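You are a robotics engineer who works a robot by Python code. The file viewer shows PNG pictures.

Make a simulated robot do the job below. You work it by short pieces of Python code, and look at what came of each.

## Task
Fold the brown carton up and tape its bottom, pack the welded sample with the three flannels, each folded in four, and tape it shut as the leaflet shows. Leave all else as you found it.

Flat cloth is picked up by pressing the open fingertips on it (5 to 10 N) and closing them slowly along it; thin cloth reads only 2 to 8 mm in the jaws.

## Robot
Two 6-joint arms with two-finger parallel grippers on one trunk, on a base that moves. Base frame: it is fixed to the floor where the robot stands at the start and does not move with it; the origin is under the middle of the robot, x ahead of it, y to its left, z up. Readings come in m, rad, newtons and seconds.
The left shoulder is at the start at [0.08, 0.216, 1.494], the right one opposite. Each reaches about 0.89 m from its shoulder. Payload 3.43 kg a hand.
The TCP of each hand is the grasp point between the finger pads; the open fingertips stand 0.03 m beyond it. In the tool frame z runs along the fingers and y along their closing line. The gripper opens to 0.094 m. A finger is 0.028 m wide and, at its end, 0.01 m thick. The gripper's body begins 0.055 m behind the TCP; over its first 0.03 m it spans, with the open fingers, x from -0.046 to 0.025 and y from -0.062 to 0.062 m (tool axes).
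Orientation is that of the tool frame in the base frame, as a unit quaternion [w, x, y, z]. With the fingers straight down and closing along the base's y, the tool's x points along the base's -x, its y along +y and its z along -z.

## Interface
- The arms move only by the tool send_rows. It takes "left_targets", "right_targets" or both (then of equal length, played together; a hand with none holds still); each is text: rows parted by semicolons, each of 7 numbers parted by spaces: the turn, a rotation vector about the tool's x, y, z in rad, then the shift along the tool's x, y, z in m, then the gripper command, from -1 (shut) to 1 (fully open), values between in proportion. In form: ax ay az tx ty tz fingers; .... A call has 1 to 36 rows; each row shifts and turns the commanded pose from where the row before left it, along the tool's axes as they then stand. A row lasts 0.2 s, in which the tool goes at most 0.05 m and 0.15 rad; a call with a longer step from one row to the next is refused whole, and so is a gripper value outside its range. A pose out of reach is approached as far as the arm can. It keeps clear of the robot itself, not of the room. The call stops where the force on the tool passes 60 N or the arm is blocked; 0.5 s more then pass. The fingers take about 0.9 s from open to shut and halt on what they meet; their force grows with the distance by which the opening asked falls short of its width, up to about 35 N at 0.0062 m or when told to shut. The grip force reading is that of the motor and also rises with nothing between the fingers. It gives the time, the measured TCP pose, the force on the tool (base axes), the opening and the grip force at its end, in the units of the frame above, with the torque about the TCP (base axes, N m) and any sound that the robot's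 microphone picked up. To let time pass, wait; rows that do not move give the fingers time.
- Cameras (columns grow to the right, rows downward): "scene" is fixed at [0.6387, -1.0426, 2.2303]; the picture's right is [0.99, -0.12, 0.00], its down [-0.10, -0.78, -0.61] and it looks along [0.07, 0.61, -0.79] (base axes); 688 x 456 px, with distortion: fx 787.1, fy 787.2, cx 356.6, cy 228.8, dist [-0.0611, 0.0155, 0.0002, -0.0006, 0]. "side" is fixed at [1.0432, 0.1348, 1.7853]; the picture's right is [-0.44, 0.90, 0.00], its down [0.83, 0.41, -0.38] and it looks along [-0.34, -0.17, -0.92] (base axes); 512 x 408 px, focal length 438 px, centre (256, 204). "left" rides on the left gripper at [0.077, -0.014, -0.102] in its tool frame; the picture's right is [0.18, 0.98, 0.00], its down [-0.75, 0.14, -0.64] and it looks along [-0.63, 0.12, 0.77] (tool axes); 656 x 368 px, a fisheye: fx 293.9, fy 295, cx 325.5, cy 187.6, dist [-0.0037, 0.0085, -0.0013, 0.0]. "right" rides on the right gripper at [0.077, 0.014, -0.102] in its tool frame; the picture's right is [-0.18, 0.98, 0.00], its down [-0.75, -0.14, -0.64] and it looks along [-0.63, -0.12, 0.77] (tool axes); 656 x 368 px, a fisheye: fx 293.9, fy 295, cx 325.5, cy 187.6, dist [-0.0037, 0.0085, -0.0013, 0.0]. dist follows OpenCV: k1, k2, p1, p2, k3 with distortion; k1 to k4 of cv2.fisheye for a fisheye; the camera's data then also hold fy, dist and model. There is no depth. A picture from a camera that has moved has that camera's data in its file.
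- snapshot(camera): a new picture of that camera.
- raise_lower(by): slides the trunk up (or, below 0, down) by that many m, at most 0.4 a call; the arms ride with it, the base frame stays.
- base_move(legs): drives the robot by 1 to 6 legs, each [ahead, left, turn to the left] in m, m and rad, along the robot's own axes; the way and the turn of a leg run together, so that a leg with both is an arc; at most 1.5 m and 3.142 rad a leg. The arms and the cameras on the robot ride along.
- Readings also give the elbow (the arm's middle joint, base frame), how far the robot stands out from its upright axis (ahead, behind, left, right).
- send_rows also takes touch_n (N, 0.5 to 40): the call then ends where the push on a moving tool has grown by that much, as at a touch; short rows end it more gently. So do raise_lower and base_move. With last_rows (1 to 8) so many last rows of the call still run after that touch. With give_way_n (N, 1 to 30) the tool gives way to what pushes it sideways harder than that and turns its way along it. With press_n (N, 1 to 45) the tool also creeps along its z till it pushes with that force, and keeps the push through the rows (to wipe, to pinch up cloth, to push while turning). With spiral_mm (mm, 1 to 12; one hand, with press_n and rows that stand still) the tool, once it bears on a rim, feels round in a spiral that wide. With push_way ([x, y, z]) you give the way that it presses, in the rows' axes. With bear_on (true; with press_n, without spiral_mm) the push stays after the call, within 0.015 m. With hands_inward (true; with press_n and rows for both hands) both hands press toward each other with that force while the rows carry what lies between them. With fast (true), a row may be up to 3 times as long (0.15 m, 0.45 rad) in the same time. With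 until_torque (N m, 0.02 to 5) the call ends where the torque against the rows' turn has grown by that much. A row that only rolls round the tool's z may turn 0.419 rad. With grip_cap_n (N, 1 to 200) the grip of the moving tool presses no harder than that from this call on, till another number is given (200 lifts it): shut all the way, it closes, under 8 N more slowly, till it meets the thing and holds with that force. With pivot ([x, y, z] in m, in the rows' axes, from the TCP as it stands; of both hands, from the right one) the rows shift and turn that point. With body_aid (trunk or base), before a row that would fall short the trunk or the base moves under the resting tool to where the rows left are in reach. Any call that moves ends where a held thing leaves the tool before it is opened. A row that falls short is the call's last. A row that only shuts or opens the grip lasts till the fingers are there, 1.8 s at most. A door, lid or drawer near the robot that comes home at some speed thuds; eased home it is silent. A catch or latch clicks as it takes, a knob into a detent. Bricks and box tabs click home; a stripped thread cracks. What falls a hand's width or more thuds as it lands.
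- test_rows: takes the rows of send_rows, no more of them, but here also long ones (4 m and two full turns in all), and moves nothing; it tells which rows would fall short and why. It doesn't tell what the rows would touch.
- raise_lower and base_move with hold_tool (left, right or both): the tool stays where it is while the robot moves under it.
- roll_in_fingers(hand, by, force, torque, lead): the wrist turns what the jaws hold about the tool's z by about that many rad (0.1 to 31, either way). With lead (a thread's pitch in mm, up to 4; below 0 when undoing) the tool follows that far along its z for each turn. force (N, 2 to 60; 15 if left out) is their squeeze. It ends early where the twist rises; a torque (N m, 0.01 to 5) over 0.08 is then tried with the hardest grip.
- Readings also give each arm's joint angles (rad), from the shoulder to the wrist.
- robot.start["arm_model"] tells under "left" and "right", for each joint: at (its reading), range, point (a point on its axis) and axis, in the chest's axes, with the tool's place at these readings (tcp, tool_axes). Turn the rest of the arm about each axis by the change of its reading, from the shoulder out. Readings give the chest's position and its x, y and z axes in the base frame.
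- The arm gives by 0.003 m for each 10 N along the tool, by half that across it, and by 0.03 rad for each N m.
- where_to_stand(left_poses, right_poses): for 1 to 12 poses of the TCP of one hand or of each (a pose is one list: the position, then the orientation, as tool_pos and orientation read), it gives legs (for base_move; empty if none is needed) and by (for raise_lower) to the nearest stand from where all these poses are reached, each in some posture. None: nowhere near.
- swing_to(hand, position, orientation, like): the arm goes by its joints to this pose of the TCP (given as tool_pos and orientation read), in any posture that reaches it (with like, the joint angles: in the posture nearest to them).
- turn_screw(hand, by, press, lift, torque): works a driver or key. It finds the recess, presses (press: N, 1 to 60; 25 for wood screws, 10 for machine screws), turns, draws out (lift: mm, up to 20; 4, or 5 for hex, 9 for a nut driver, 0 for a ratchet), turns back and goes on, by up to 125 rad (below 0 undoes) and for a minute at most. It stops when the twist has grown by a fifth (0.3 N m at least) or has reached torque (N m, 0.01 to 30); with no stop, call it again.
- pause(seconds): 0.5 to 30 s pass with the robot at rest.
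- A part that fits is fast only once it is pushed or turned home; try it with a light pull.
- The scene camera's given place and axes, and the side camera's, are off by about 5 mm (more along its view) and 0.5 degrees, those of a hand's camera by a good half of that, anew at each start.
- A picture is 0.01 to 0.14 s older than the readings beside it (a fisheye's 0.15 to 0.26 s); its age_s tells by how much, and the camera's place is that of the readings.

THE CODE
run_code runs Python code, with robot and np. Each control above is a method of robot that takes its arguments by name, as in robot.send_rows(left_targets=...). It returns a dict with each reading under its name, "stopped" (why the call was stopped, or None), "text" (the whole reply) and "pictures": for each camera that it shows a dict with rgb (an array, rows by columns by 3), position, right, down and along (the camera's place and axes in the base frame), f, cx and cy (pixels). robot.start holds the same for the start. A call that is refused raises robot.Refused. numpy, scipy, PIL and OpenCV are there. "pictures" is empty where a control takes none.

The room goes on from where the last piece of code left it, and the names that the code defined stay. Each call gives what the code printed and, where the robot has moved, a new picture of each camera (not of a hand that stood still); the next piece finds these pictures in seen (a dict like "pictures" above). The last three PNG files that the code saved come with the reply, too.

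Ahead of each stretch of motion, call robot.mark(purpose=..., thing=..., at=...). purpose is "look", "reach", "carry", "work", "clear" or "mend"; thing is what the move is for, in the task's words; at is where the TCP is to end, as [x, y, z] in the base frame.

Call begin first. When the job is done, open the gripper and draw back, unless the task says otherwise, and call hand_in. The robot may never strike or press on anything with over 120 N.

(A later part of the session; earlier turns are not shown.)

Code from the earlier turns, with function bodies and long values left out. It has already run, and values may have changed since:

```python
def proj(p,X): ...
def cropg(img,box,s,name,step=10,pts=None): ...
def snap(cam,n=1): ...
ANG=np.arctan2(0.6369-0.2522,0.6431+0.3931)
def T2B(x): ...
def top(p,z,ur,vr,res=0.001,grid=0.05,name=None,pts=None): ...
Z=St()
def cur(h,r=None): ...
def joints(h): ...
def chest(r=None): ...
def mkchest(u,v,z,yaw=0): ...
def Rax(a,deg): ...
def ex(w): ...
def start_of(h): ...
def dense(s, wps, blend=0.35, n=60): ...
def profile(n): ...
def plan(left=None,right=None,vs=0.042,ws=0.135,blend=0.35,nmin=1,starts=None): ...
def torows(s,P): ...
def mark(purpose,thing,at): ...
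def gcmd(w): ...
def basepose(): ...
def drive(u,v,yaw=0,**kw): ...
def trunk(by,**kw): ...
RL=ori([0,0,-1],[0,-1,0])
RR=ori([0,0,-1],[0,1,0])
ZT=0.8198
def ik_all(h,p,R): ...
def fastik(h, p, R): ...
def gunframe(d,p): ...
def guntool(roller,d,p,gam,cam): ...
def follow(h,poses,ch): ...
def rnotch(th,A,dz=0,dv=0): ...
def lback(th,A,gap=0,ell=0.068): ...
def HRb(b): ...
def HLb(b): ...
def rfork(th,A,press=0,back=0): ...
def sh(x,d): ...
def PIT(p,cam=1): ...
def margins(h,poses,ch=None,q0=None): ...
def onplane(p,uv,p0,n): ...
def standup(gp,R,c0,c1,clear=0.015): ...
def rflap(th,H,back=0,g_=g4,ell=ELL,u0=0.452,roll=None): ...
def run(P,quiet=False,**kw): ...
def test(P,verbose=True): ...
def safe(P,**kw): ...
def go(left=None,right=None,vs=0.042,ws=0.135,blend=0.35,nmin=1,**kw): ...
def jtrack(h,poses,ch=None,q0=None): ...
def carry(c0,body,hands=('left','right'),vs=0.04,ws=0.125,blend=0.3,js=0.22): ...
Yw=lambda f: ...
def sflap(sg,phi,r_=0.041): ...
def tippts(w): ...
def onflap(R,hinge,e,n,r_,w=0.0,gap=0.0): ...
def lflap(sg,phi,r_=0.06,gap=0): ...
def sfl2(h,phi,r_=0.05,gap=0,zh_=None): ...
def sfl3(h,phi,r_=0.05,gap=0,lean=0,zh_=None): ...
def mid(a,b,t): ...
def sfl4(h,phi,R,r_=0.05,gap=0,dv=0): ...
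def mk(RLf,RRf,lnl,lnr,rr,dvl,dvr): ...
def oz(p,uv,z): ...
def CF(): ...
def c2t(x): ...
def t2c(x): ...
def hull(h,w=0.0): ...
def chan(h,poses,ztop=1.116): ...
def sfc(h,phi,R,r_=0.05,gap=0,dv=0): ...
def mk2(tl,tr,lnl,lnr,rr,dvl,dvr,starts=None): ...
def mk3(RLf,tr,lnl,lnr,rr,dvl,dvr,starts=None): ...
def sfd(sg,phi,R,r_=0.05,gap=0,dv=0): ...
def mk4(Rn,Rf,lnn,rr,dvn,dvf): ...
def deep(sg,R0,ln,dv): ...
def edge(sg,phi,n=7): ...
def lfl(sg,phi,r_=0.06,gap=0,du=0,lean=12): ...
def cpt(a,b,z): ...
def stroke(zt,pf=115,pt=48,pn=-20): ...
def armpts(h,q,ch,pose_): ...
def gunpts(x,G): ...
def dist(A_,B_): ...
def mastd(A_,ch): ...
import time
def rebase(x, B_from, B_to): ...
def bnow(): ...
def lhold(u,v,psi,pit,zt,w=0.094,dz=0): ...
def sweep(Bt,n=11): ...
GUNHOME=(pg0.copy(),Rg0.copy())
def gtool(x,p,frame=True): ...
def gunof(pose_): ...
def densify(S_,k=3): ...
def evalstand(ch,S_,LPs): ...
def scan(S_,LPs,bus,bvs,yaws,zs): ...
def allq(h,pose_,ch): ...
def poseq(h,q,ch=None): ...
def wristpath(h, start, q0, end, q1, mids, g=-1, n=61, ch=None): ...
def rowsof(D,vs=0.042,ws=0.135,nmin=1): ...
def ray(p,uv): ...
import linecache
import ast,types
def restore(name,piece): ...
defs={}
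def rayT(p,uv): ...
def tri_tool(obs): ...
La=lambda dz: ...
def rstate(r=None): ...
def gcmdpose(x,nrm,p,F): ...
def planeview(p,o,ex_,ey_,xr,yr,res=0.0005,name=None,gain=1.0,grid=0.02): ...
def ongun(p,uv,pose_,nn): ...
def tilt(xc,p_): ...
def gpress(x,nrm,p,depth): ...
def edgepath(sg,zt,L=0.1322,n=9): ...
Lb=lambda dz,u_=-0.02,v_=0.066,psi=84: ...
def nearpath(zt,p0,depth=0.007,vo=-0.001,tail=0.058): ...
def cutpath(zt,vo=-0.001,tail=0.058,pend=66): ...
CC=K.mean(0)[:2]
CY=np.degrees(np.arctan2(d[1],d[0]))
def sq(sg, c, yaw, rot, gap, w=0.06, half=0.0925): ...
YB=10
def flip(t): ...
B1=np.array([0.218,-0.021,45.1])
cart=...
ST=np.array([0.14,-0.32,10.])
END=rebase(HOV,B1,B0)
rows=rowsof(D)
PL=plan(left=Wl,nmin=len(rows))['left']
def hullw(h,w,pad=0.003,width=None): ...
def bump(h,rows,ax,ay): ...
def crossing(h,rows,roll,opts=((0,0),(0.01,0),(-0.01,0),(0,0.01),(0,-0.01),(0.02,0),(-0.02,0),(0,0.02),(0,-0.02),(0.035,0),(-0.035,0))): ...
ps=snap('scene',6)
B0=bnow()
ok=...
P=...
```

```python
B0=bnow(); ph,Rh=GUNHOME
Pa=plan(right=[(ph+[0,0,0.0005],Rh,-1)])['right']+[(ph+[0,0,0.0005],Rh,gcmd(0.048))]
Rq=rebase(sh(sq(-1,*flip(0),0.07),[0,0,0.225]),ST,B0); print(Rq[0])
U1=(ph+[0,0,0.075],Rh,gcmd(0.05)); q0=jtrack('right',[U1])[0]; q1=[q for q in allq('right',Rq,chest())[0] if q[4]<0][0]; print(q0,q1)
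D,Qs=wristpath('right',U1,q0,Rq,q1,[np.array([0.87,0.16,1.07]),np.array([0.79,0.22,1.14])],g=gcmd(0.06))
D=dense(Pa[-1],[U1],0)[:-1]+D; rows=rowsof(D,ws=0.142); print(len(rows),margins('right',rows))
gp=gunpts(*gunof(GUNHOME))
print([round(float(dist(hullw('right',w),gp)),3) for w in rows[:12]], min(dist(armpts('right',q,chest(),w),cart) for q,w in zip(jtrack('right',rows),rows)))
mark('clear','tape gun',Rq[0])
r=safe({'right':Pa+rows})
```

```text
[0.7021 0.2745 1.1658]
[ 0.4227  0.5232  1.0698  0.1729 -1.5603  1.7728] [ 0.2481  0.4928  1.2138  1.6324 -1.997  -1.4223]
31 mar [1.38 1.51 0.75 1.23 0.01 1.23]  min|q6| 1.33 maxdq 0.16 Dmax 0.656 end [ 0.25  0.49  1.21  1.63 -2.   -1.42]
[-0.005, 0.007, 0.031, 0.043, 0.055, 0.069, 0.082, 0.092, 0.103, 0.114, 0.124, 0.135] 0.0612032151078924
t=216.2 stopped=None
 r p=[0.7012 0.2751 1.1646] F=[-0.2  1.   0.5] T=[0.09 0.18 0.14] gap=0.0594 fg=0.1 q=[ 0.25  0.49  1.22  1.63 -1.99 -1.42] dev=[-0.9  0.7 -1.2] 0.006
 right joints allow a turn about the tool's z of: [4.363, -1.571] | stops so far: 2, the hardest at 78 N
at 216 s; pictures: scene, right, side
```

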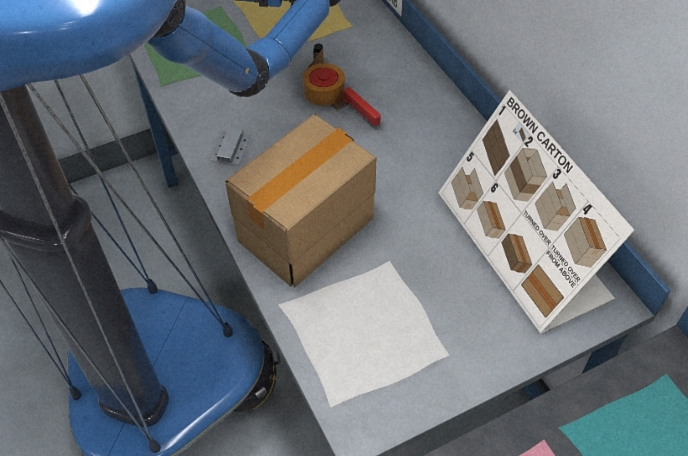

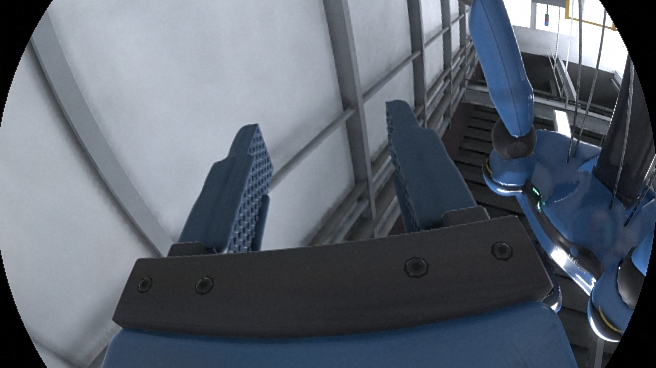

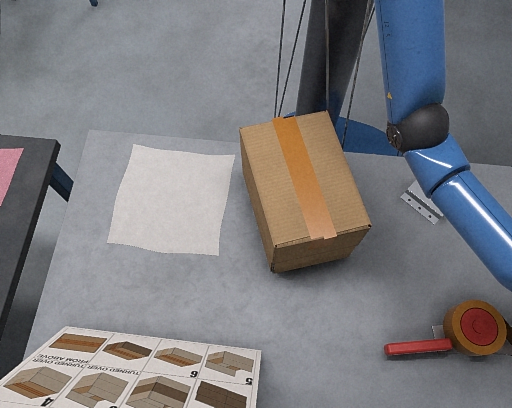

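```python
B0=bnow(); ok=True
for B in sweep(ST):
    ch=mkchest(B[0],B[1],1.461,np.radians(B[2])); d=[]
    for h in('left','right'):
        w=rebase(cur(h),B0,B)+(0.28,); d+=[dist(hullw(h,w),cart),dist(armpts(h,joints(h),ch,w),cart)]
    ok&=min(d)>0.02; print(B.round(3),np.round(d,3))
if ok:
    mark('reach','carton',sq(-1,*flip(0),0.0)[0])
    r=drive(ST[0],ST[1],np.radians(ST[2]))
    r=trunk(-0.081)
    pd=snap('side',4); ps=snap('scene',4)
    K=np.array([oz(pd,uv,1.019) for uv in[(239.7,126.5),(325.8,111.3),(371,226),(273.5,247)]])
    cropg(pd['rgb'],(200,80,420,300),5,'a.png',20,pts=proj(pd,T2B(K)))
```

```text
[ 0.217 -0.022 46.01 ] [0.578 0.507 0.242 0.104]
[ 0.218 -0.054 42.409] [0.528 0.473 0.184 0.083]
[ 0.217 -0.085 38.808] [0.477 0.439 0.128 0.079]
[ 0.214 -0.116 35.207] [0.426 0.406 0.086 0.079]
[ 0.209 -0.147 31.606] [0.374 0.373 0.067 0.079]
[ 0.202 -0.177 28.005] [0.322 0.341 0.049 0.06 ]
[ 0.193 -0.207 24.404] [0.27  0.31  0.043 0.043]
[ 0.183 -0.237 20.803] [0.219 0.28  0.056 0.049]
[ 0.17  -0.265 17.202] [0.168 0.24  0.098 0.089]
[ 0.156 -0.293 13.601] [0.118 0.19  0.126 0.138]
[ 0.14 -0.32 10.  ] [0.069 0.141 0.143 0.187]
t=218.5 stopped=None
 l p=[ 0.5763 -0.0246  1.0263] F=[ 0.   1.5 -0.1] T=[-0.14  0.32  0.12] gap=0.0598 fg=0.1 q=[ 0.55  0.22  1.19  1.5  -1.93 -1.75]
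 r p=[ 0.7005 -0.39    1.1654] F=[-0.6  2.1 -0.2] T=[ 0.41  0.19 -0.1 ] gap=0.0594 fg=0.1 q=[ 0.25  0.5   1.21  1.63 -2.   -1.43]
 stops so far: 2, the hardest at 78 N
base (array([ 0.1369, -0.324 ]), np.float64(0.1405119296270821)) [ 0.1348 -0.3246  1.4614]
t=220.0 stopped=None
 l p=[ 0.578  -0.0209  0.9448] F=[-0.3  1.1 -0.5] T=[-0.33  0.26  0.34] gap=0.0598 fg=0.0 q=[ 0.55  0.22  1.19  1.5  -1.93 -1.75]
 r p=[ 0.7026 -0.3856  1.0846] F=[1.5 0.9 1.2] T=[-0.03  0.11  0.2 ] gap=0.0594 fg=0.1 q=[ 0.25  0.5   1.21  1.63 -2.   -1.43]
 stops so far: 2, the hardest at 78 N
chest [ 0.137  -0.3202  1.3803]
at 220 s; pictures: scene, right, left, side, a.png
```

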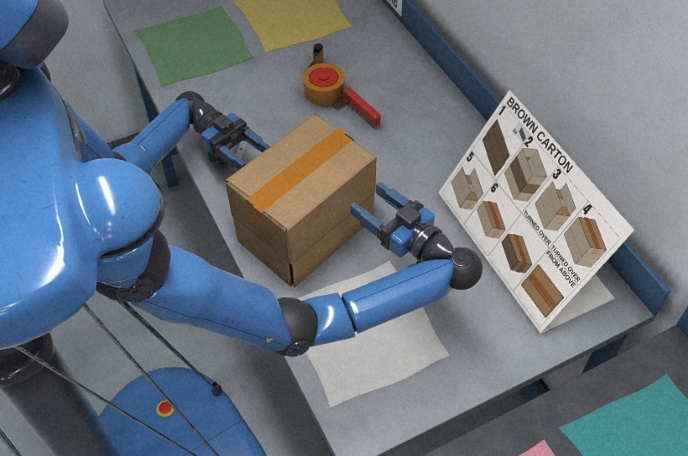

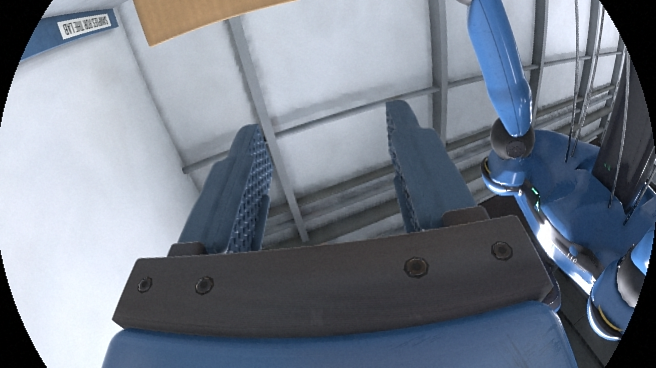

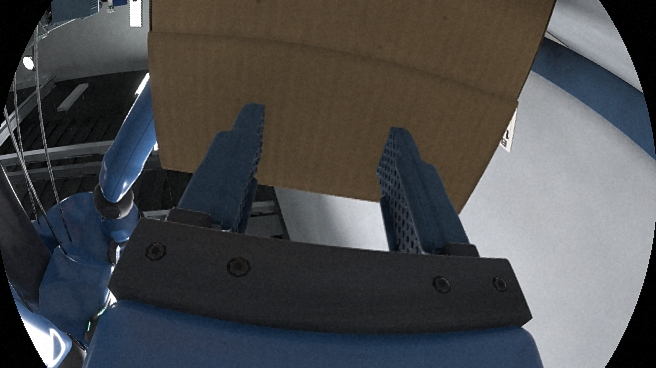

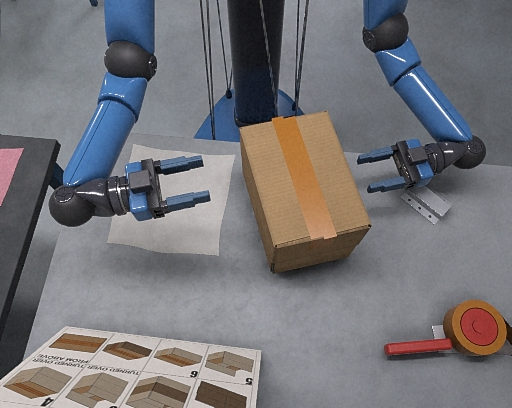

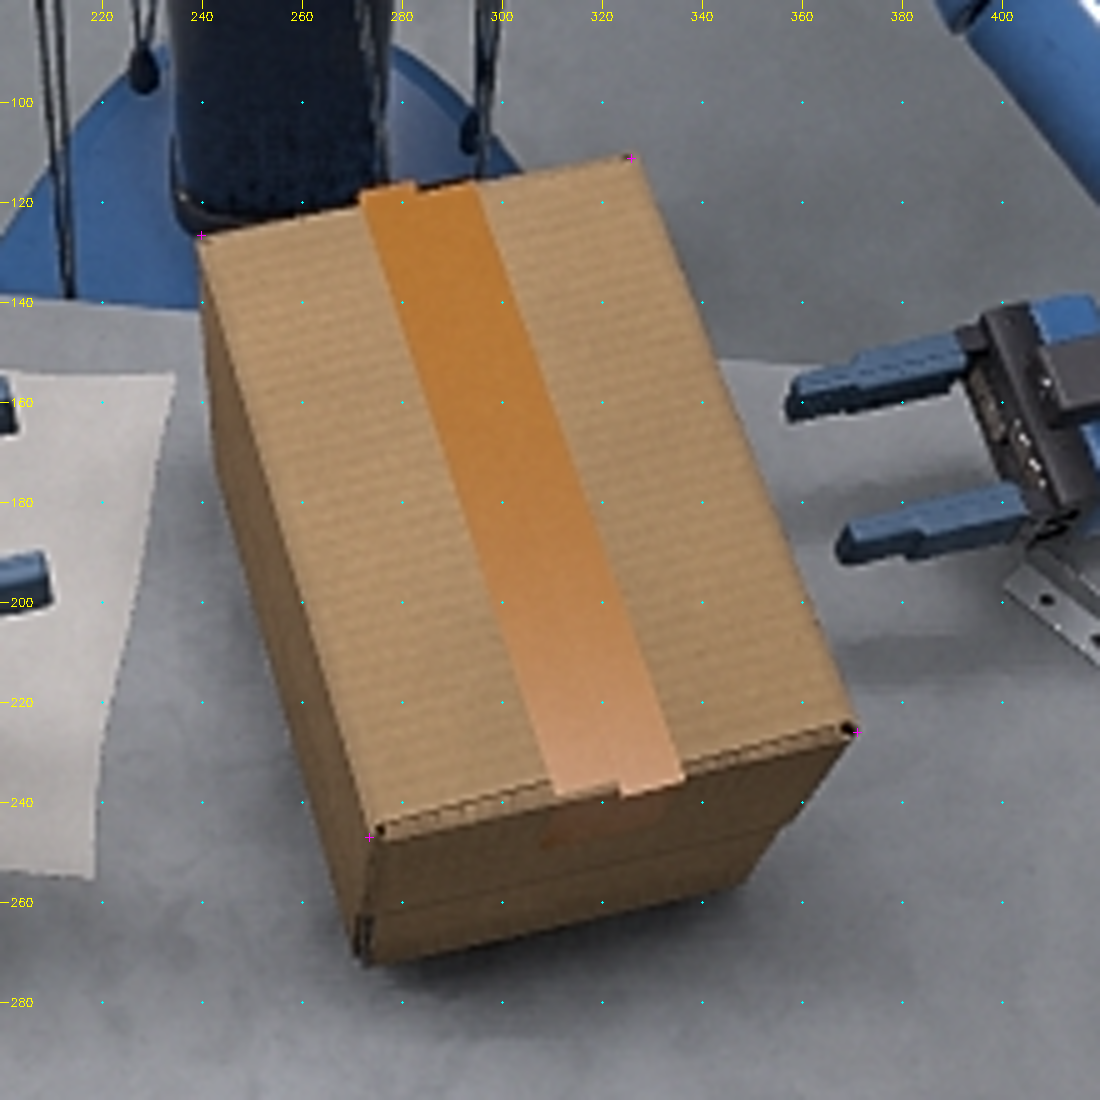

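```python
CC=CC+np.array([0.0005,0.0]); cA=np.r_[CC,0.8198+0.122]
for h,sg in(('left',1),('right',-1)):
    print(h,margins(h,[sq(sg,*flip(0),0.02)]+[sq(sg,*flip(t),-0.004) for t in np.linspace(0,1,19)]+[sq(sg,*flip(1),0.015)]))
Wl=[sq(1,*flip(0),0.005)]; Wr=[sh(sq(-1,*flip(0),0.035),[0,0,0.02]),sq(-1,*flip(0),0.005)]
Pa=plan(Wl,Wr,vs=0.035); Pb=plan([sq(1,*flip(0),-0.0045)],[sq(-1,*flip(0),-0.0045)],vs=0.004,starts={h:Pa[h][-1] for h in Pa})
mark('reach','carton',Pb['right'][-1][0])
r=safe({h:Pa[h]+Pb[h] for h in Pa})
```

```text
left mar [1.38 1.31 0.6  1.28 0.1  1.26]  min|q6| 1.77 maxdq 0.25 Dmax 0.669 end [ 0.41  0.48  0.64  1.4  -1.9   1.08]
right mar [1.72 1.5  0.46 1.3  0.14 0.97]  min|q6| 1.70 maxdq 0.31 Dmax 0.677 end [ 0.15  0.43  0.71  1.49 -1.74  1.14]
t=222.6 stopped=None
 l p=[ 0.5971 -0.0694  0.9409] F=[-6.2 14.9  0.8] T=[-0.22  0.3   0.18] gap=0.0598 fg=0.4 q=[ 0.44  0.16  1.24  1.53 -1.78 -1.74] dev=[-1.4  4.6 -0.9] 0.003
 r p=[ 0.6831 -0.3005  0.9412] F=[  5.4 -13.3   0.5] T=[-0.04  0.24 -0.01] gap=0.0592 fg=0.0 q=[ 0.08  0.58  0.59  1.45 -1.84 -1.98] dev=[ 2.2 -5.3 -0.6] 0.004
 left joints allow a turn about the tool's z of: [1.222, -4.712] | right joints allow a turn about the tool's z of: [4.887, -1.047] | stops so far: 2, the hardest at 78 N
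at 223 s; pictures: scene, right, left, side
```

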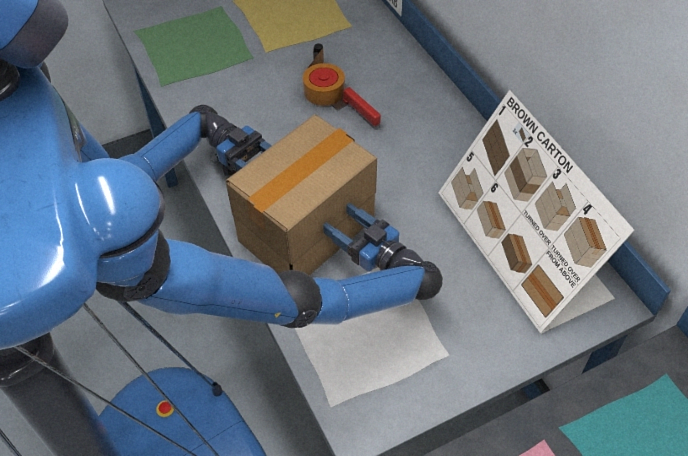

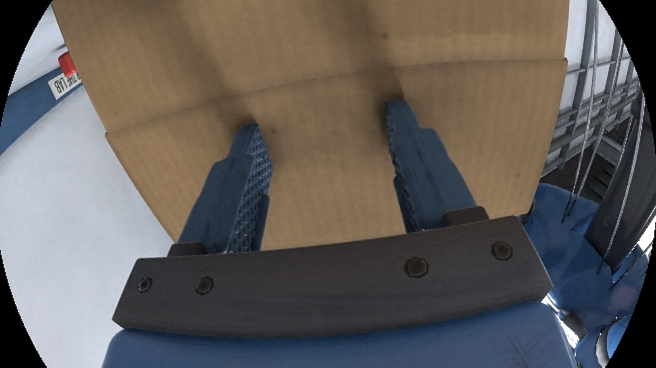

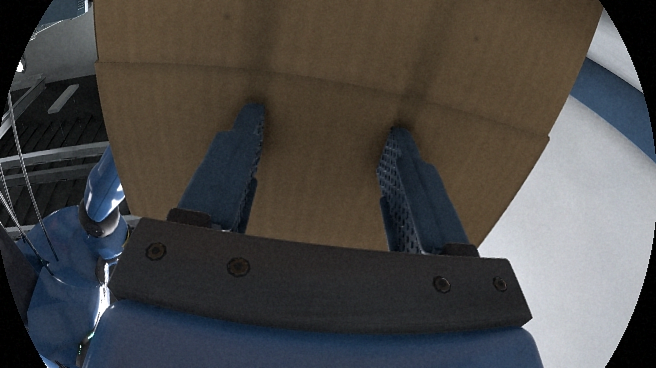

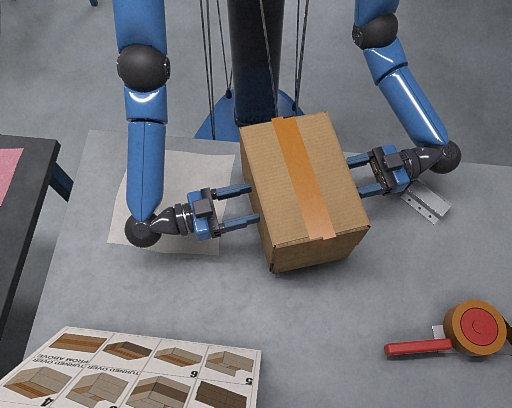

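```python
cB=np.array([0.64,-0.188,0.9025])
def fl(rot,hgt):
    t=rot/180; c=cA+(cB-cA)*t; c[2]=0.8198+hgt; return c,CY+(YB-CY)*t,rot
keys=[(0,0.122),(0,0.14),(8,0.168),(25,0.195),(50,0.205),(90,0.20),(125,0.187),(150,0.163),(170,0.13),(180,0.10),(180,0.0827)]
Dl=dense(sq(1,*fl(*keys[0]),-0.0045),[sq(1,*fl(*k),-0.0045) for k in keys[1:]],0.3)
# sample the same parameter for both hands
ks=np.array(keys); s_=np.r_[0,np.cumsum(np.maximum(np.abs(np.diff(ks[:,0]))/7.6,np.abs(np.diff(ks[:,1]))/0.016))]
n=1
while profile(n)[1]<s_[-1]: n+=1
sm=profile(n)[0]*s_[-1]; rot=np.interp(sm,s_,ks[:,0]); hg=np.interp(sm,s_,ks[:,1])
P={h:[sq(sg,*fl(a,b),-0.0045) for a,b in zip(rot,hg)] for h,sg in(('left',1),('right',-1))}
t_=np.radians(rot); need=np.maximum(0.133*np.sin(t_)+0.122*np.cos(t_),0.133*np.sin(t_)-0.0815*np.cos(t_)); print(n,(hg-need).round(3))
for h in P: print(margins(h,P[h]))
mark('carry','carton',P['right'][-1][0])
r=safe(P)
```

```text
29 [0.006 0.018 0.024 0.028 0.027 0.028 0.024 0.022 0.024 0.026 0.029 0.036 0.046 0.058 0.062 0.05  0.041 0.035 0.032 0.027 0.025 0.025 0.025 0.025 0.026 0.023
 0.019 0.007 0.001]
mar [1.44 1.29 0.7  1.27 0.11 1.29]  min|q6| 1.77 maxdq 0.17 Dmax 0.661 end [ 0.38  0.42  0.73  1.43 -1.88  1.13]
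mar [1.77 1.47 0.62 1.29 0.16 1.06]  min|q6| 1.70 maxdq 0.19 Dmax 0.668 end [ 0.1   0.39  0.78  1.52 -1.7   1.17]
t=228.8 stopped=None
 l p=[ 0.6175 -0.0661  0.9028] F=[-2.7 17.7 -0.6] T=[-0.41  0.02  0.16] gap=0.0598 fg=0.7 q=[ 0.39  0.42  0.73  1.42 -1.89  1.13] dev=[-2.   5.6  0.3] 0.004
 r p=[ 0.6606 -0.3088  0.903 ] F=[  3.7 -14.2   2.6] T=[-0.01 -0.07  0.13] gap=0.0594 fg=0.0 q=[ 0.11  0.39  0.78  1.51 -1.71  1.17] dev=[ 0.1 -4.6  0.5] 0.002
 left joints allow a turn about the tool's z of: [4.014, -1.745] | right joints allow a turn about the tool's z of: [1.745, -4.189] | stops so far: 2, the hardest at 78 N
at 229 s; pictures: scene, right, left, side
```

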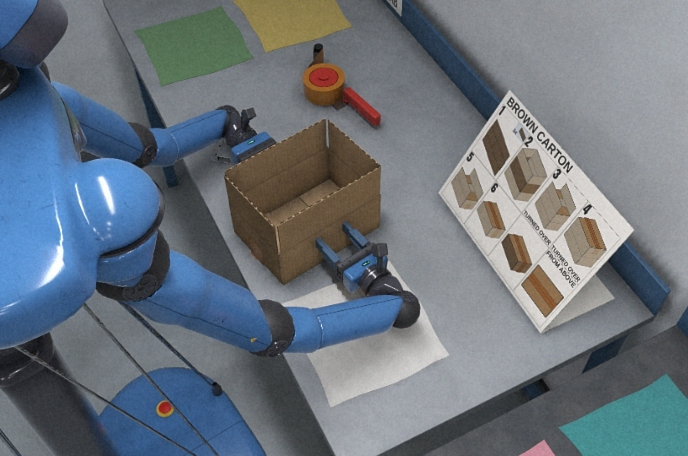

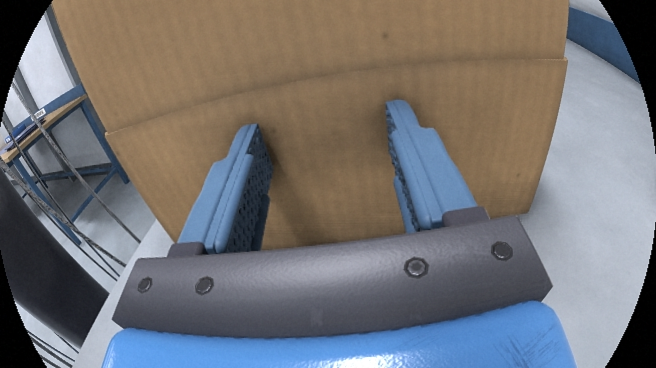

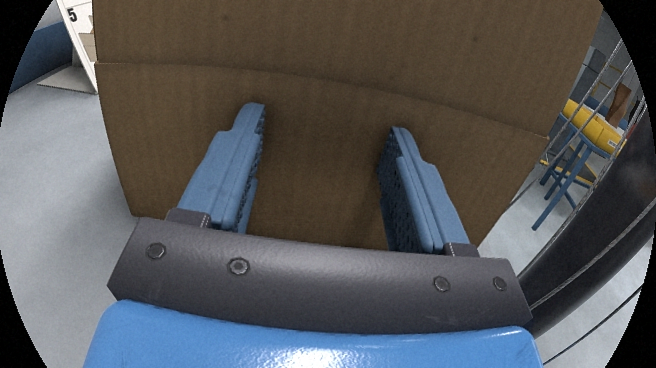

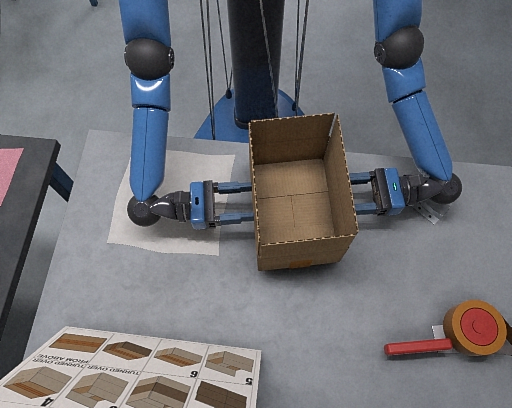

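```python
B0=bnow(); cm=(cur('left')[0]+cur('right')[0])/2; rel=Rax('z',-B0[2])@(cm-np.r_[B0[:2],0]); yawB=B0[2]-9
tgtB=np.r_[(np.array([0.633,-0.118,0])-Rax('z',yawB)@np.r_[rel[:2],0])[:2],yawB]; print(cm,tgtB)
hid={h:(cur(h)[1].T@(Z.cmd[h][0]-cur(h)[0]),cur(h)[1].T@Z.cmd[h][1]) for h in Z.cmd}
mark('carry','carton',rebase(cur('right'),B0,tgtB)[0])
bp,by=basepose()
r=drive(bp[0]+tgtB[0]-B0[0],bp[1]+tgtB[1]-B0[1],by+np.radians(-9))
for h in hid: Z.cmd[h]=(cur(h)[0]+cur(h)[1]@hid[h][0],cur(h)[1]@hid[h][1])
pd=snap('side',8); ps=snap('scene',8)
top(pd,0.822,(0.44,0.82),(-0.68,-0.28),res=0.0004,grid=0.02,name='a.png')
top(ps,0.822,(0.44,0.82),(-0.68,-0.28),res=0.0004,grid=0.02,name='b.png');
```

```text
[ 0.639  -0.1875  0.9029] [ 0.1158 -0.1707 -1.1398]
t=234.4 stopped=None
 l p=[0.6294 0.0062 0.9027] F=[ 0.9 18.   0.5] T=[-0.35  0.16 -0.22] gap=0.0598 fg=0.1 q=[ 0.39  0.42  0.73  1.42 -1.89  1.13]
 r p=[ 0.6352 -0.2401  0.9029] F=[  0.9 -14.2   0.6] T=[0.47 0.01 0.02] gap=0.0594 fg=0.0 q=[ 0.11  0.39  0.79  1.51 -1.71  1.18]
 stops so far: 2, the hardest at 78 N
base (array([ 0.1141, -0.171 ]), np.float64(-0.012488070372917881)) [ 0.1156 -0.1721  1.3803]
at 234 s; pictures: scene, right, left, side, a.png, b.png
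```

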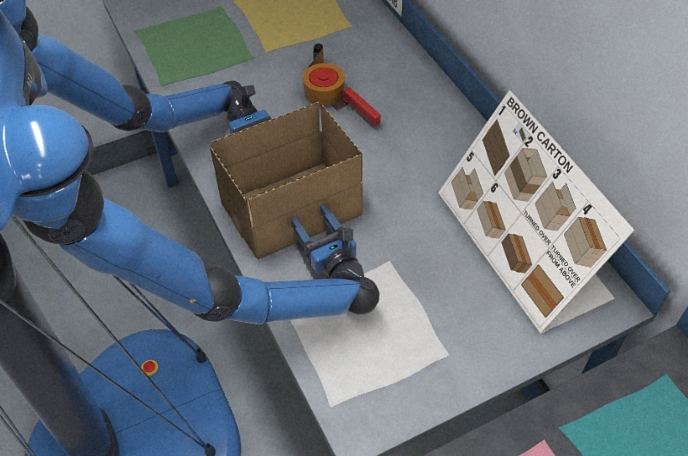

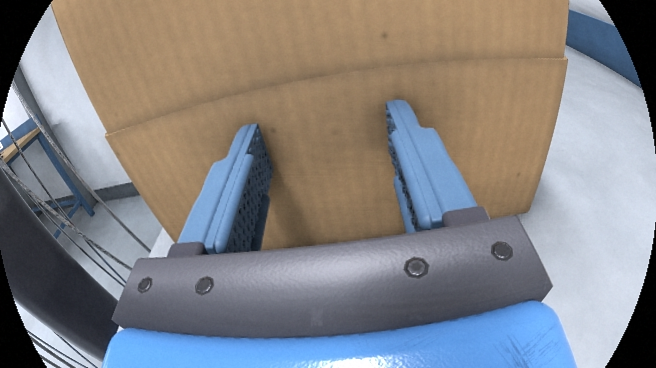

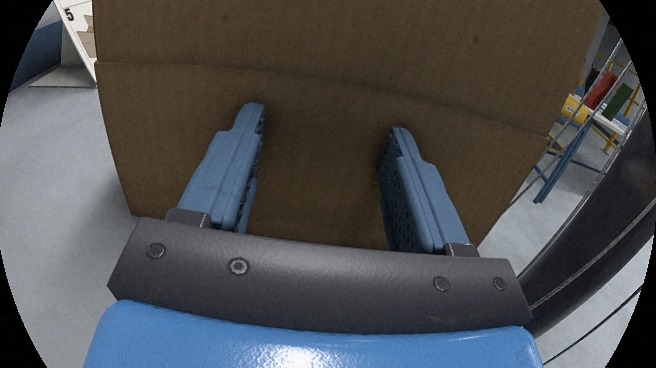

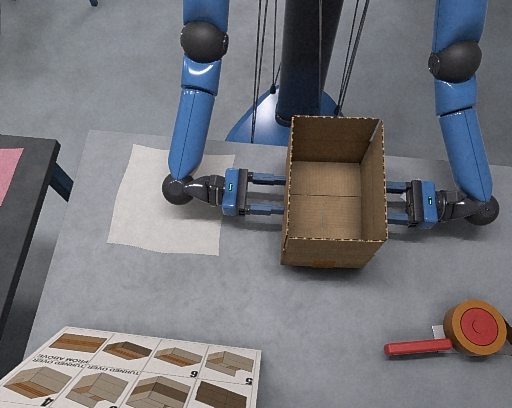

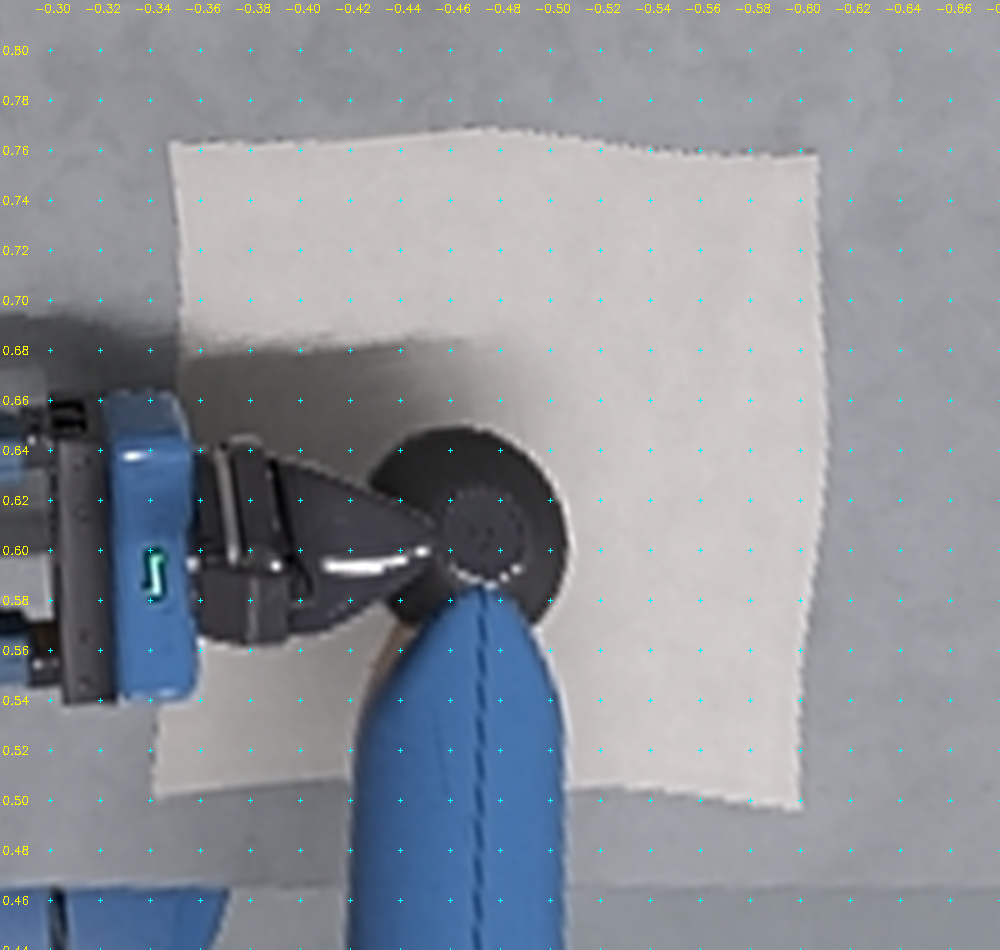

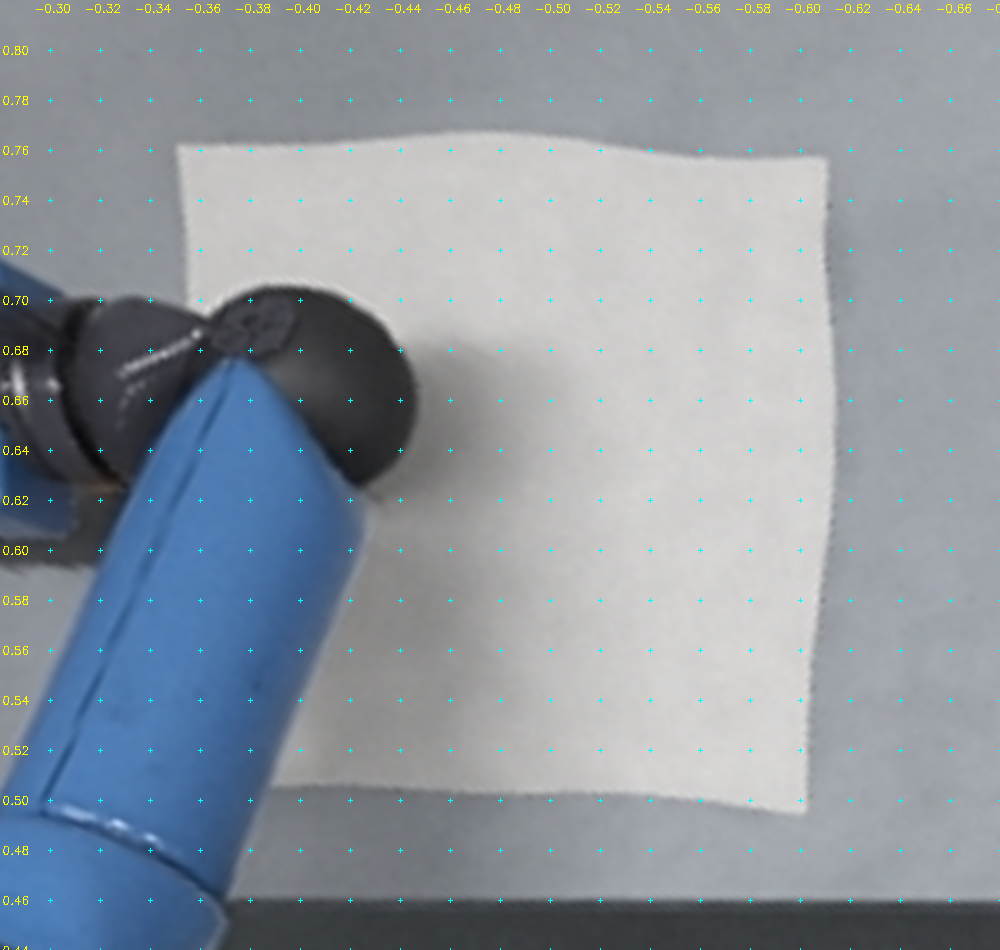

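```python
CC=((cur('left')[0]+cur('right')[0])/2)[:2]; d=cur('left')[0]-cur('right')[0]; CY=np.degrees(np.arctan2(-d[0],d[1])); Q=CF()[0]; print(CC,CY)
def rimpts():
    return np.array([np.r_[cpt(a,b,z),0] for z in(1.022,0.98,0.94,0.9,0.86) for a,b in [(a,s*0.092) for a in np.linspace(-.132,.132,15) for s in(-1,1)]+[(s*0.132,b) for b in np.linspace(-.092,.092,11) for s in(-1,1)]])
cart=rimpts()
def onlow(xy,R,z,w):
    # pose with the lowest fingertip edge at height z over the point xy
    X=tippts(w)@R.T; lowc=X[X[:,2]<X[:,2].min()+0.0015].mean(0); return (np.array([xy[0]-lowc[0],xy[1]-lowc[1],z-X[:,2].min()]),R,gcmd(w) if w>0 else -1)
def arcpts(a,b,h,n=9,z0=0.0,z1=0.008):
    a,b=np.array(a,float),np.array(b,float); o=[]
    for t in np.linspace(0,1,n)[1:]:
        s=0.5*t+0.5*(1-np.cos(np.pi*t))/2; o.append((a+(b-a)*s,z0+(z1-z0)*t+h*np.sin(np.pi*t)**0.9))
    return o
def fold1(R):
    return {'left':[onlow((0.515,-0.375),R,ZT,0.05)]+[onlow(p,R,ZT+z,0) for p,z in arcpts((0.515,-0.385),(0.511,-0.58),0.09)]+[onlow((0.511,-0.65),R,ZT+0.02,0.09)],
            'right':[onlow((0.74,-0.382),R,ZT,0.05)]+[onlow(p,R,ZT+z,0) for p,z in arcpts((0.74,-0.39),(0.736,-0.588),0.09)]+[onlow((0.736,-0.65),R,ZT+0.02,0.09)]}
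def RT(sg,tilt,lean=0): return Rax('u',-sg*tilt)@Rax('v',-lean)@(RL if sg>0 else RR)
def fold2():
    return {h:[onlow((0.73,v_),RT(sg,26),ZT,0.05)]+[onlow(p,RT(sg,26,l),ZT+z,0) for (p,z),l in zip(arcpts((0.72,v_),(0.52,v_),0.09),np.linspace(4,30,8))] for h,sg,v_ in(('left',1,-0.488),('right',-1,-0.595))}
out=[]
for pit in(72,80):
 for bu in(0.06,0.10,0.14,0.18):
  for bv in(-0.50,-0.46,-0.42):
    for z in(1.33,1.38,1.43):
        ch=mkchest(bu,bv,z,0); F1=fold1(PIT(pit)); F2=fold2()
        m=[follow(h,[x[:2] for x in F[h]],ch) for F in(F1,F2) for h in F]
        if min(x[0] for x in m)<0: continue
        dd=min(dist(armpts('left',a,ch,wa)[4:],armpts('right',b,ch,wb)[4:]) for a,b,wa,wb in zip(m[0][1],m[1][1],F1['left'],F1['right']))
        out.append((min(x[0] for x in m),*[x[0] for x in m],dd,pit,bu,bv,z))
out.sort(reverse=True)
for o in out[:10]: print(np.round(o,3))
```

```text
[ 0.6323 -0.1169] 1.3557191122132035
[ 0.288  0.288  0.437  0.4    0.371 -0.069 72.     0.18  -0.46   1.43 ]
[ 0.269  0.274  0.454  0.269  0.324 -0.074 72.     0.18  -0.42   1.43 ]
[ 0.244  0.309  0.244  0.505  0.415 -0.049 72.     0.18  -0.5    1.43 ]
[ 0.187  0.187  0.256  0.4    0.371 -0.068 80.     0.18  -0.46   1.43 ]
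[ 0.186  0.186  0.344  0.269  0.324 -0.072 80.     0.18  -0.42   1.43 ]
[ 0.168  0.311  0.168  0.219  0.389 -0.063 72.     0.14  -0.46   1.43 ]
[ 0.166  0.166  0.248  0.376  0.292 -0.05  72.     0.14  -0.5    1.38 ]
[ 0.155  0.155  0.376  0.416  0.251 -0.064 72.     0.14  -0.46   1.38 ]
[ 0.152  0.152  0.362  0.395  0.21  -0.067 72.     0.14  -0.42   1.38 ]
[ 0.149  0.149  0.332  0.362  0.275 -0.045 72.     0.18  -0.5    1.38 ]
at 234 s; pictures: none, as the robot has not moved
```

```python
def evalF(F,ch):
    m={h:follow(h,[x[:2] for x in F[h]],ch) for h in F}
    if min(x[0] for x in m.values())<0: return None
    A={h:[armpts(h,q,ch,w) for q,w in zip(m[h][1][::2],F[h][::2])] for h in F}
    dd=min(dist(a[4:],b[4:]) for a,b in zip(A['left'],A['right'])); dc=min(dist(a,cart) for h in A for a in A[h]); dm=min(mastd(a[6:],ch) for h in A for a in A[h])
    return min(x[0] for x in m.values()),dd,dc,dm
def fold1b(pl_,pr_):
    a,b=fold1(PIT(pl_)),fold1(PIT(pr_)); return {'left':a['left'],'right':b['right']}
F1=fold1b(66,82); F2=fold2(); out=[]; t0=time.time()
for bu in(0.12,0.16,0.2,0.24):
  for bv in(-0.66,-0.62,-0.58,-0.54,-0.5):
   for yw in(0,10,20,30):
    for z in(1.38,1.44):
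        ch=mkchest(bu,bv,z,np.radians(yw)); a=evalF(F1,ch); b=a and evalF(F2,ch)
        if a and b: out.append((min(a[0],b[0],a[1]*4,a[2]*3,a[3]*3,b[3]*3),*a,*b,bu,bv,yw,z))
out.sort(reverse=True)
for o in out[:10]: print(np.round(o,3))
print(time.time()-t0)
```

```text
[ 0.108  0.153  0.035  0.089  0.036  0.197 -0.007  0.15   0.057  0.16  -0.62  20.     1.38 ]
[ 0.08   0.176  0.02   0.089  0.027  0.285 -0.007  0.102  0.062  0.2   -0.54   0.     1.38 ]
[ 0.076  0.169  0.028  0.089  0.025  0.243 -0.007  0.122  0.06   0.2   -0.58  10.     1.38 ]
[ 0.068  0.14   0.038  0.089  0.027  0.068 -0.007  0.143  0.059  0.2   -0.62  20.     1.38 ]
[ 0.068  0.164  0.018  0.089  0.023  0.18  -0.007  0.136  0.05   0.16  -0.58  20.     1.38 ]
[ 0.056  0.094  0.015  0.089  0.019  0.435 -0.007  0.1    0.061  0.2   -0.5    0.     1.44 ]
[ 0.055  0.201  0.014  0.089  0.026  0.281 -0.007  0.114  0.06   0.16  -0.54  10.     1.38 ]
[ 0.051  0.051  0.045  0.089  0.039  0.219 -0.007  0.141  0.055  0.2   -0.62  10.     1.38 ]
[ 0.047  0.072  0.035  0.089  0.016  0.194 -0.007  0.122  0.042  0.24  -0.58   0.     1.38 ]
[ 0.046  0.046  0.029  0.089  0.037  0.312 -0.007  0.129  0.063  0.16  -0.58  10.     1.38 ]
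1.0711231231689453
at 234 s; pictures: none, as the robot has not moved
```

```python
def foldA(far,near,w=0.04,tilt=10,lean_end=25):
    F={}
    for h,sg in(('left',1),('right',-1)):
        a=np.array(far[h])+[-0.010-w/2,-sg*0.014]; b=np.array(near[h])+[0.035,-sg*0.014]
        F[h]=[onlow(a,RT(sg,tilt),ZT+0.05,w),onlow(a,RT(sg,tilt),ZT,w)]+[onlow(p,RT(sg,tilt,l),ZT+z,0) for (p,z),l in zip(arcpts(a,b,0.085),np.linspace(4,lean_end,8))]
    return F
farW={'left':(0.763,-0.349),'right':(0.758,-0.609)}; nearW={'left':(0.5015,-0.3415),'right':(0.496,-0.601)}
F1=foldA(farW,nearW); R_=PIT(80)
F2=[onlow((0.575,-0.575),R_,ZT,0.04)]+[onlow(p,PIT(70),ZT+z,0) for p,z in arcpts((0.575,-0.575),(0.575,-0.37),0.085)]+[onlow((0.575,-0.46),R_,ZT,0.04),onlow((0.60,-0.40),Rax('z',45)@PIT(50),1.17,0),onlow((0.69,-0.117),RT(1,8,25),1.17,0),onlow((0.69,-0.117),RT(1,8,5),0.96,0),onlow((0.57,-0.117),RT(1,8,0),0.85,0)]
out=[]
for bu in(0.10,0.13,0.16,0.19):
  for bv in(-0.48,-0.44,-0.40):
    for z in(1.38,1.42,1.46,1.5):
        ch=mkchest(bu,bv,z,0); a=evalF(F1,ch); m2=follow('left',[x[:2] for x in F2[:10]],ch)[0]; m3=follow('left',[x[:2] for x in F2[11:]],ch)[0]
        if a: out.append((min(a[0],m2,m3),*a,m2,m3,bu,bv,z))
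out.sort(reverse=True)
for o in out[:10]: print(np.round(o,3))
```

```text
[-0.033  0.016  0.042  0.075  0.061  0.154 -0.033  0.16  -0.4    1.5  ]
[-0.037  0.093  0.042  0.075  0.069  0.379 -0.037  0.16  -0.44   1.5  ]
[-0.037  0.148  0.042  0.075  0.072  0.588 -0.037  0.16  -0.48   1.5  ]
[-0.07   0.229  0.042  0.075  0.061  0.287 -0.07   0.19  -0.4    1.5  ]
[-0.076  0.309  0.042  0.075  0.069  0.517 -0.076  0.19  -0.44   1.5  ]
[-0.078  0.366  0.042  0.075  0.072  0.589 -0.078  0.19  -0.48   1.5  ]
[-0.097  0.175  0.042  0.075  0.071  0.498 -0.097  0.13  -0.48   1.46 ]
[-0.103  0.12   0.042  0.075  0.067  0.492 -0.103  0.13  -0.44   1.46 ]
[-0.105  0.042  0.042  0.075  0.057  0.265 -0.105  0.13  -0.4    1.46 ]
[-0.138  0.165  0.042  0.075  0.065  0.398 -0.138  0.1   -0.48   1.42 ]
at 234 s; pictures: none, as the robot has not moved
```

```python
W_={}
for h,sg,tv in(('left',1,0.02),('right',-1,-0.295)):
    p,R=Z.cmd[h][:2]; o=p-R[:,2]*0.018+[0,0,0.003]
    W_[h]=[(o,R,gcmd(0.06)),(o-R[:,2]*0.006+[0,0,0.03],mid(R,RT(sg,14,12),0.25),gcmd(0.055)),onlow((0.65,tv),RT(sg,14,12),0.95,0.04)]
P=plan(W_['left'],W_['right'],vs=0.025)
for h in P: print(len(P[h]),margins(h,P[h]),[round(float(dist(hullw(h,w),cart)),3) for w in P[h]],min(hullw(h,w)[:,2].min() for w in P[h]).round(3))
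mark('clear','carton',P['right'][-1][0])
r=safe(P)
SW=np.array([0.19,-0.45,0.])
if not r['bad']:
    mark('reach','white flannel',F1['right'][0][0])
    r=trunk(0.11)
    B0=bnow(); ok=True
    for B in sweep(SW):
        ch=mkchest(B[0],B[1],chest()[0][2],np.radians(B[2])); d=[]
        for h in('left','right'):
            w=rebase(cur(h),B0,B)+(-0.15,); d+=[dist(hullw(h,w),cart),dist(armpts(h,joints(h),ch,w),cart)]
        ok&=min(d)>0.015
    print(ok)
    if ok: r=drive(SW[0],SW[1],0)
```

```text
Traceback (most recent call last):
  File "code163", line 7, in <module>
    for h in P: print(len(P[h]),margins(h,P[h]),[round(float(dist(hullw(h,w),cart)),3) for w in P[h]],min(hullw(h,w)[:,2].min() for w in P[h]).round(3))
                                ~~~~~~~^^^^^^^^
  File "code49", line 6, in margins
    c,C=ch or chest(); q=joints(h) if q0 is None else np.array(q0); Q=[]; Dm=0
              ~~~~~^^
  File "code11", line 34, in chest
    r=r or Z.r; return B2T(r['chest position']), RT.T@np.array(r['chest axes']).T
                       ~~~^^^^^^^^^^^^^^^^^^^^^
  File "code8", line 5, in B2T
    def B2T(x): return np.array(x,float)@RT
                       ~~~~~~~~~~~~~~~~~^~~
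ValueError: matmul: Input operand 1 does not have enough dimensions (has 0, gufunc core with signature (n?,k),(k,m?)->(n?,m?) requires 1)
at 234 s; pictures: none, as the robot has not moved
```

```python
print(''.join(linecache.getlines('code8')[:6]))
def HT(sg,tilt,lean=0): return Rax('u',-sg*tilt)@Rax('v',-lean)@(RL if sg>0 else RR)
for n in ast.parse(''.join(linecache.getlines('code8'))).body:
    if isinstance(n,ast.Assign) and getattr(n.targets[0],'id','')=='RT': exec(compile(ast.Module([n],[]),'x','exec'),globals())
print(RT,ANG,cur('left')[0],chest()[0])
import builtins
used=set()
def names(co):
    s=set(co.co_names)
    for c_ in co.co_consts:
        if isinstance(c_,types.CodeType): s|=names(c_)
    return s
for k in defs:
    f=globals().get(k)
    if isinstance(f,types.FunctionType): used|={n for n in names(f.__code__) if n in globals() and not isinstance(globals()[n],(types.FunctionType,types.ModuleType))}
print(sorted(used))
```

```text
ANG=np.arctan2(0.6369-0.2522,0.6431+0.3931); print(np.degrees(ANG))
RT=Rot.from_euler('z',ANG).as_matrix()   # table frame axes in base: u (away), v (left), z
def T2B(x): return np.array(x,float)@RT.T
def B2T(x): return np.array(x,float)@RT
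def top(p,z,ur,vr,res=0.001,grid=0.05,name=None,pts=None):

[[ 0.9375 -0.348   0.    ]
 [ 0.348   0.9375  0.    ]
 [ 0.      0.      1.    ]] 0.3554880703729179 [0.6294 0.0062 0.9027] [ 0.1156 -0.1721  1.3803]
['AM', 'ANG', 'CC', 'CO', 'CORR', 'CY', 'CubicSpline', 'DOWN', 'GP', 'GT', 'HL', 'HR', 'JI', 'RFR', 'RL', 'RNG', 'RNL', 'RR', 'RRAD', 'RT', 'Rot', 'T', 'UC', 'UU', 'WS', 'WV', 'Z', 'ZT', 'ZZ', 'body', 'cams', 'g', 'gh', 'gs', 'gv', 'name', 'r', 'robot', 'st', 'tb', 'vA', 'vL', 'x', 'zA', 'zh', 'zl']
at 234 s; pictures: none, as the robot has not moved
```

```python
def foldA(far,near,w=0.04,tilt=10,lean_end=25):
    F={}
    for h,sg in(('left',1),('right',-1)):
        a=np.array(far[h])+[-0.010-w/2,-sg*0.014]; b=np.array(near[h])+[0.035,-sg*0.014]
        F[h]=[onlow(a,HT(sg,tilt),ZT+0.05,w),onlow(a,HT(sg,tilt),ZT,w)]+[onlow(p,HT(sg,tilt,l),ZT+z,0) for (p,z),l in zip(arcpts(a,b,0.085),np.linspace(4,lean_end,8))]
    return F
W_={}
for h,sg,tv in(('left',1,0.02),('right',-1,-0.295)):
    p,R=Z.cmd[h][:2]; o=p-R[:,2]*0.018+[0,0,0.003]
    W_[h]=[(o,R,gcmd(0.06)),(o-R[:,2]*0.006+[0,0,0.03],mid(R,HT(sg,14,12),0.25),gcmd(0.055)),onlow((0.65,tv),HT(sg,14,12),0.95,0.04)]
P=plan(W_['left'],W_['right'],vs=0.025)
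for h in P: print(len(P[h]),margins(h,P[h]),[round(float(dist(hullw(h,w),cart)),3) for w in P[h]],min(hullw(h,w)[:,2].min() for w in P[h]).round(3))
mark('clear','carton',P['right'][-1][0])
r=safe(P)
SW=np.array([0.19,-0.45,0.])
if not r['bad']:
    mark('reach','white flannel',F1['right'][0][0])
    r=trunk(0.11)
    B0=bnow(); ok=True
    for B in sweep(SW):
        ch=mkchest(B[0],B[1],chest()[0][2],np.radians(B[2])); d=[]
        for h in('left','right'):
            w=rebase(cur(h),B0,B)+(-0.15,); d+=[dist(hullw(h,w),cart),dist(armpts(h,joints(h),ch,w),cart)]
        ok&=min(d)>0.015
    print(ok)
    if ok: r=drive(SW[0],SW[1],0)
```

```text
13 mar [1.45 1.4  0.69 1.44 0.09 1.34]  min|q6| 1.85 maxdq 0.23 Dmax 0.662 end [ 0.06  0.29  1.85  0.26 -1.92  1.66] [0.008, 0.014, 0.015, 0.014, 0.011, 0.01, 0.01, 0.011, 0.012, 0.015, 0.018, 0.019, 0.019] 0.842
13 mar [1.73 1.38 0.75 1.35 0.13 1.19]  min|q6| 1.68 maxdq 0.22 Dmax 0.657 end [-0.13  0.31  1.81  0.22 -1.87  1.81] [0.009, 0.015, 0.016, 0.015, 0.016, 0.02, 0.025, 0.031, 0.036, 0.043, 0.05, 0.056, 0.059] 0.842
t=237.8 stopped=None
 l p=[0.6657 0.0148 0.9859] F=[-0.2 -0.8 -0.4] T=[ 0.07 -0.05 -0.01] gap=0.0408 fg=0.1 q=[ 0.07  0.28  1.85  0.27 -1.92  1.66] dev=[-1.1  0.2 -0.7] 0.002
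 r p=[ 0.6658 -0.2893  0.9867] F=[-1.   0.7 -0.8] T=[-0.06 -0.11 -0.18] gap=0.0394 fg=0.0 q=[-0.13  0.3   1.82  0.23 -1.88  1.81] dev=[-1.   0.3  0.1] 0.006
 left joints allow a turn about the tool's z of: [4.538, -1.222] | right joints allow a turn about the tool's z of: [1.047, -4.712] | stops so far: 2, the hardest at 78 N
t=239.7 stopped=None
 l p=[0.6658 0.0148 1.0954] F=[-1.1 -0.2 -0.3] T=[ 0.07 -0.1   0.03] gap=0.0408 fg=0.1 q=[ 0.07  0.28  1.85  0.27 -1.92  1.66]
 r p=[ 0.666  -0.2897  1.0957] F=[0.1 0.2 0.3] T=[ 0.   -0.08 -0.04] gap=0.0394 fg=0.2 q=[-0.13  0.3   1.82  0.23 -1.87  1.81]
 stops so far: 2, the hardest at 78 N
chest [ 0.1159 -0.1731  1.4903]
True
t=242.3 stopped=None
 l p=[ 0.7376 -0.265   1.0962] F=[-0.1 -1.5  0.1] T=[ 0.33 -0.06  0.12] gap=0.0408 fg=0.1 q=[ 0.07  0.28  1.85  0.27 -1.92  1.66]
 r p=[ 0.7408 -0.5688  1.0962] F=[-1.2  0.5  0.5] T=[-0.13 -0.08  0.33] gap=0.0394 fg=0.1 q=[-0.13  0.3   1.82  0.22 -1.87  1.81]
 stops so far: 2, the hardest at 78 N
base (array([ 0.1901, -0.4565]), np.float64(-0.0034880703729179285)) [ 0.1896 -0.458   1.4903]
at 242 s; pictures: scene, right, left, side
```

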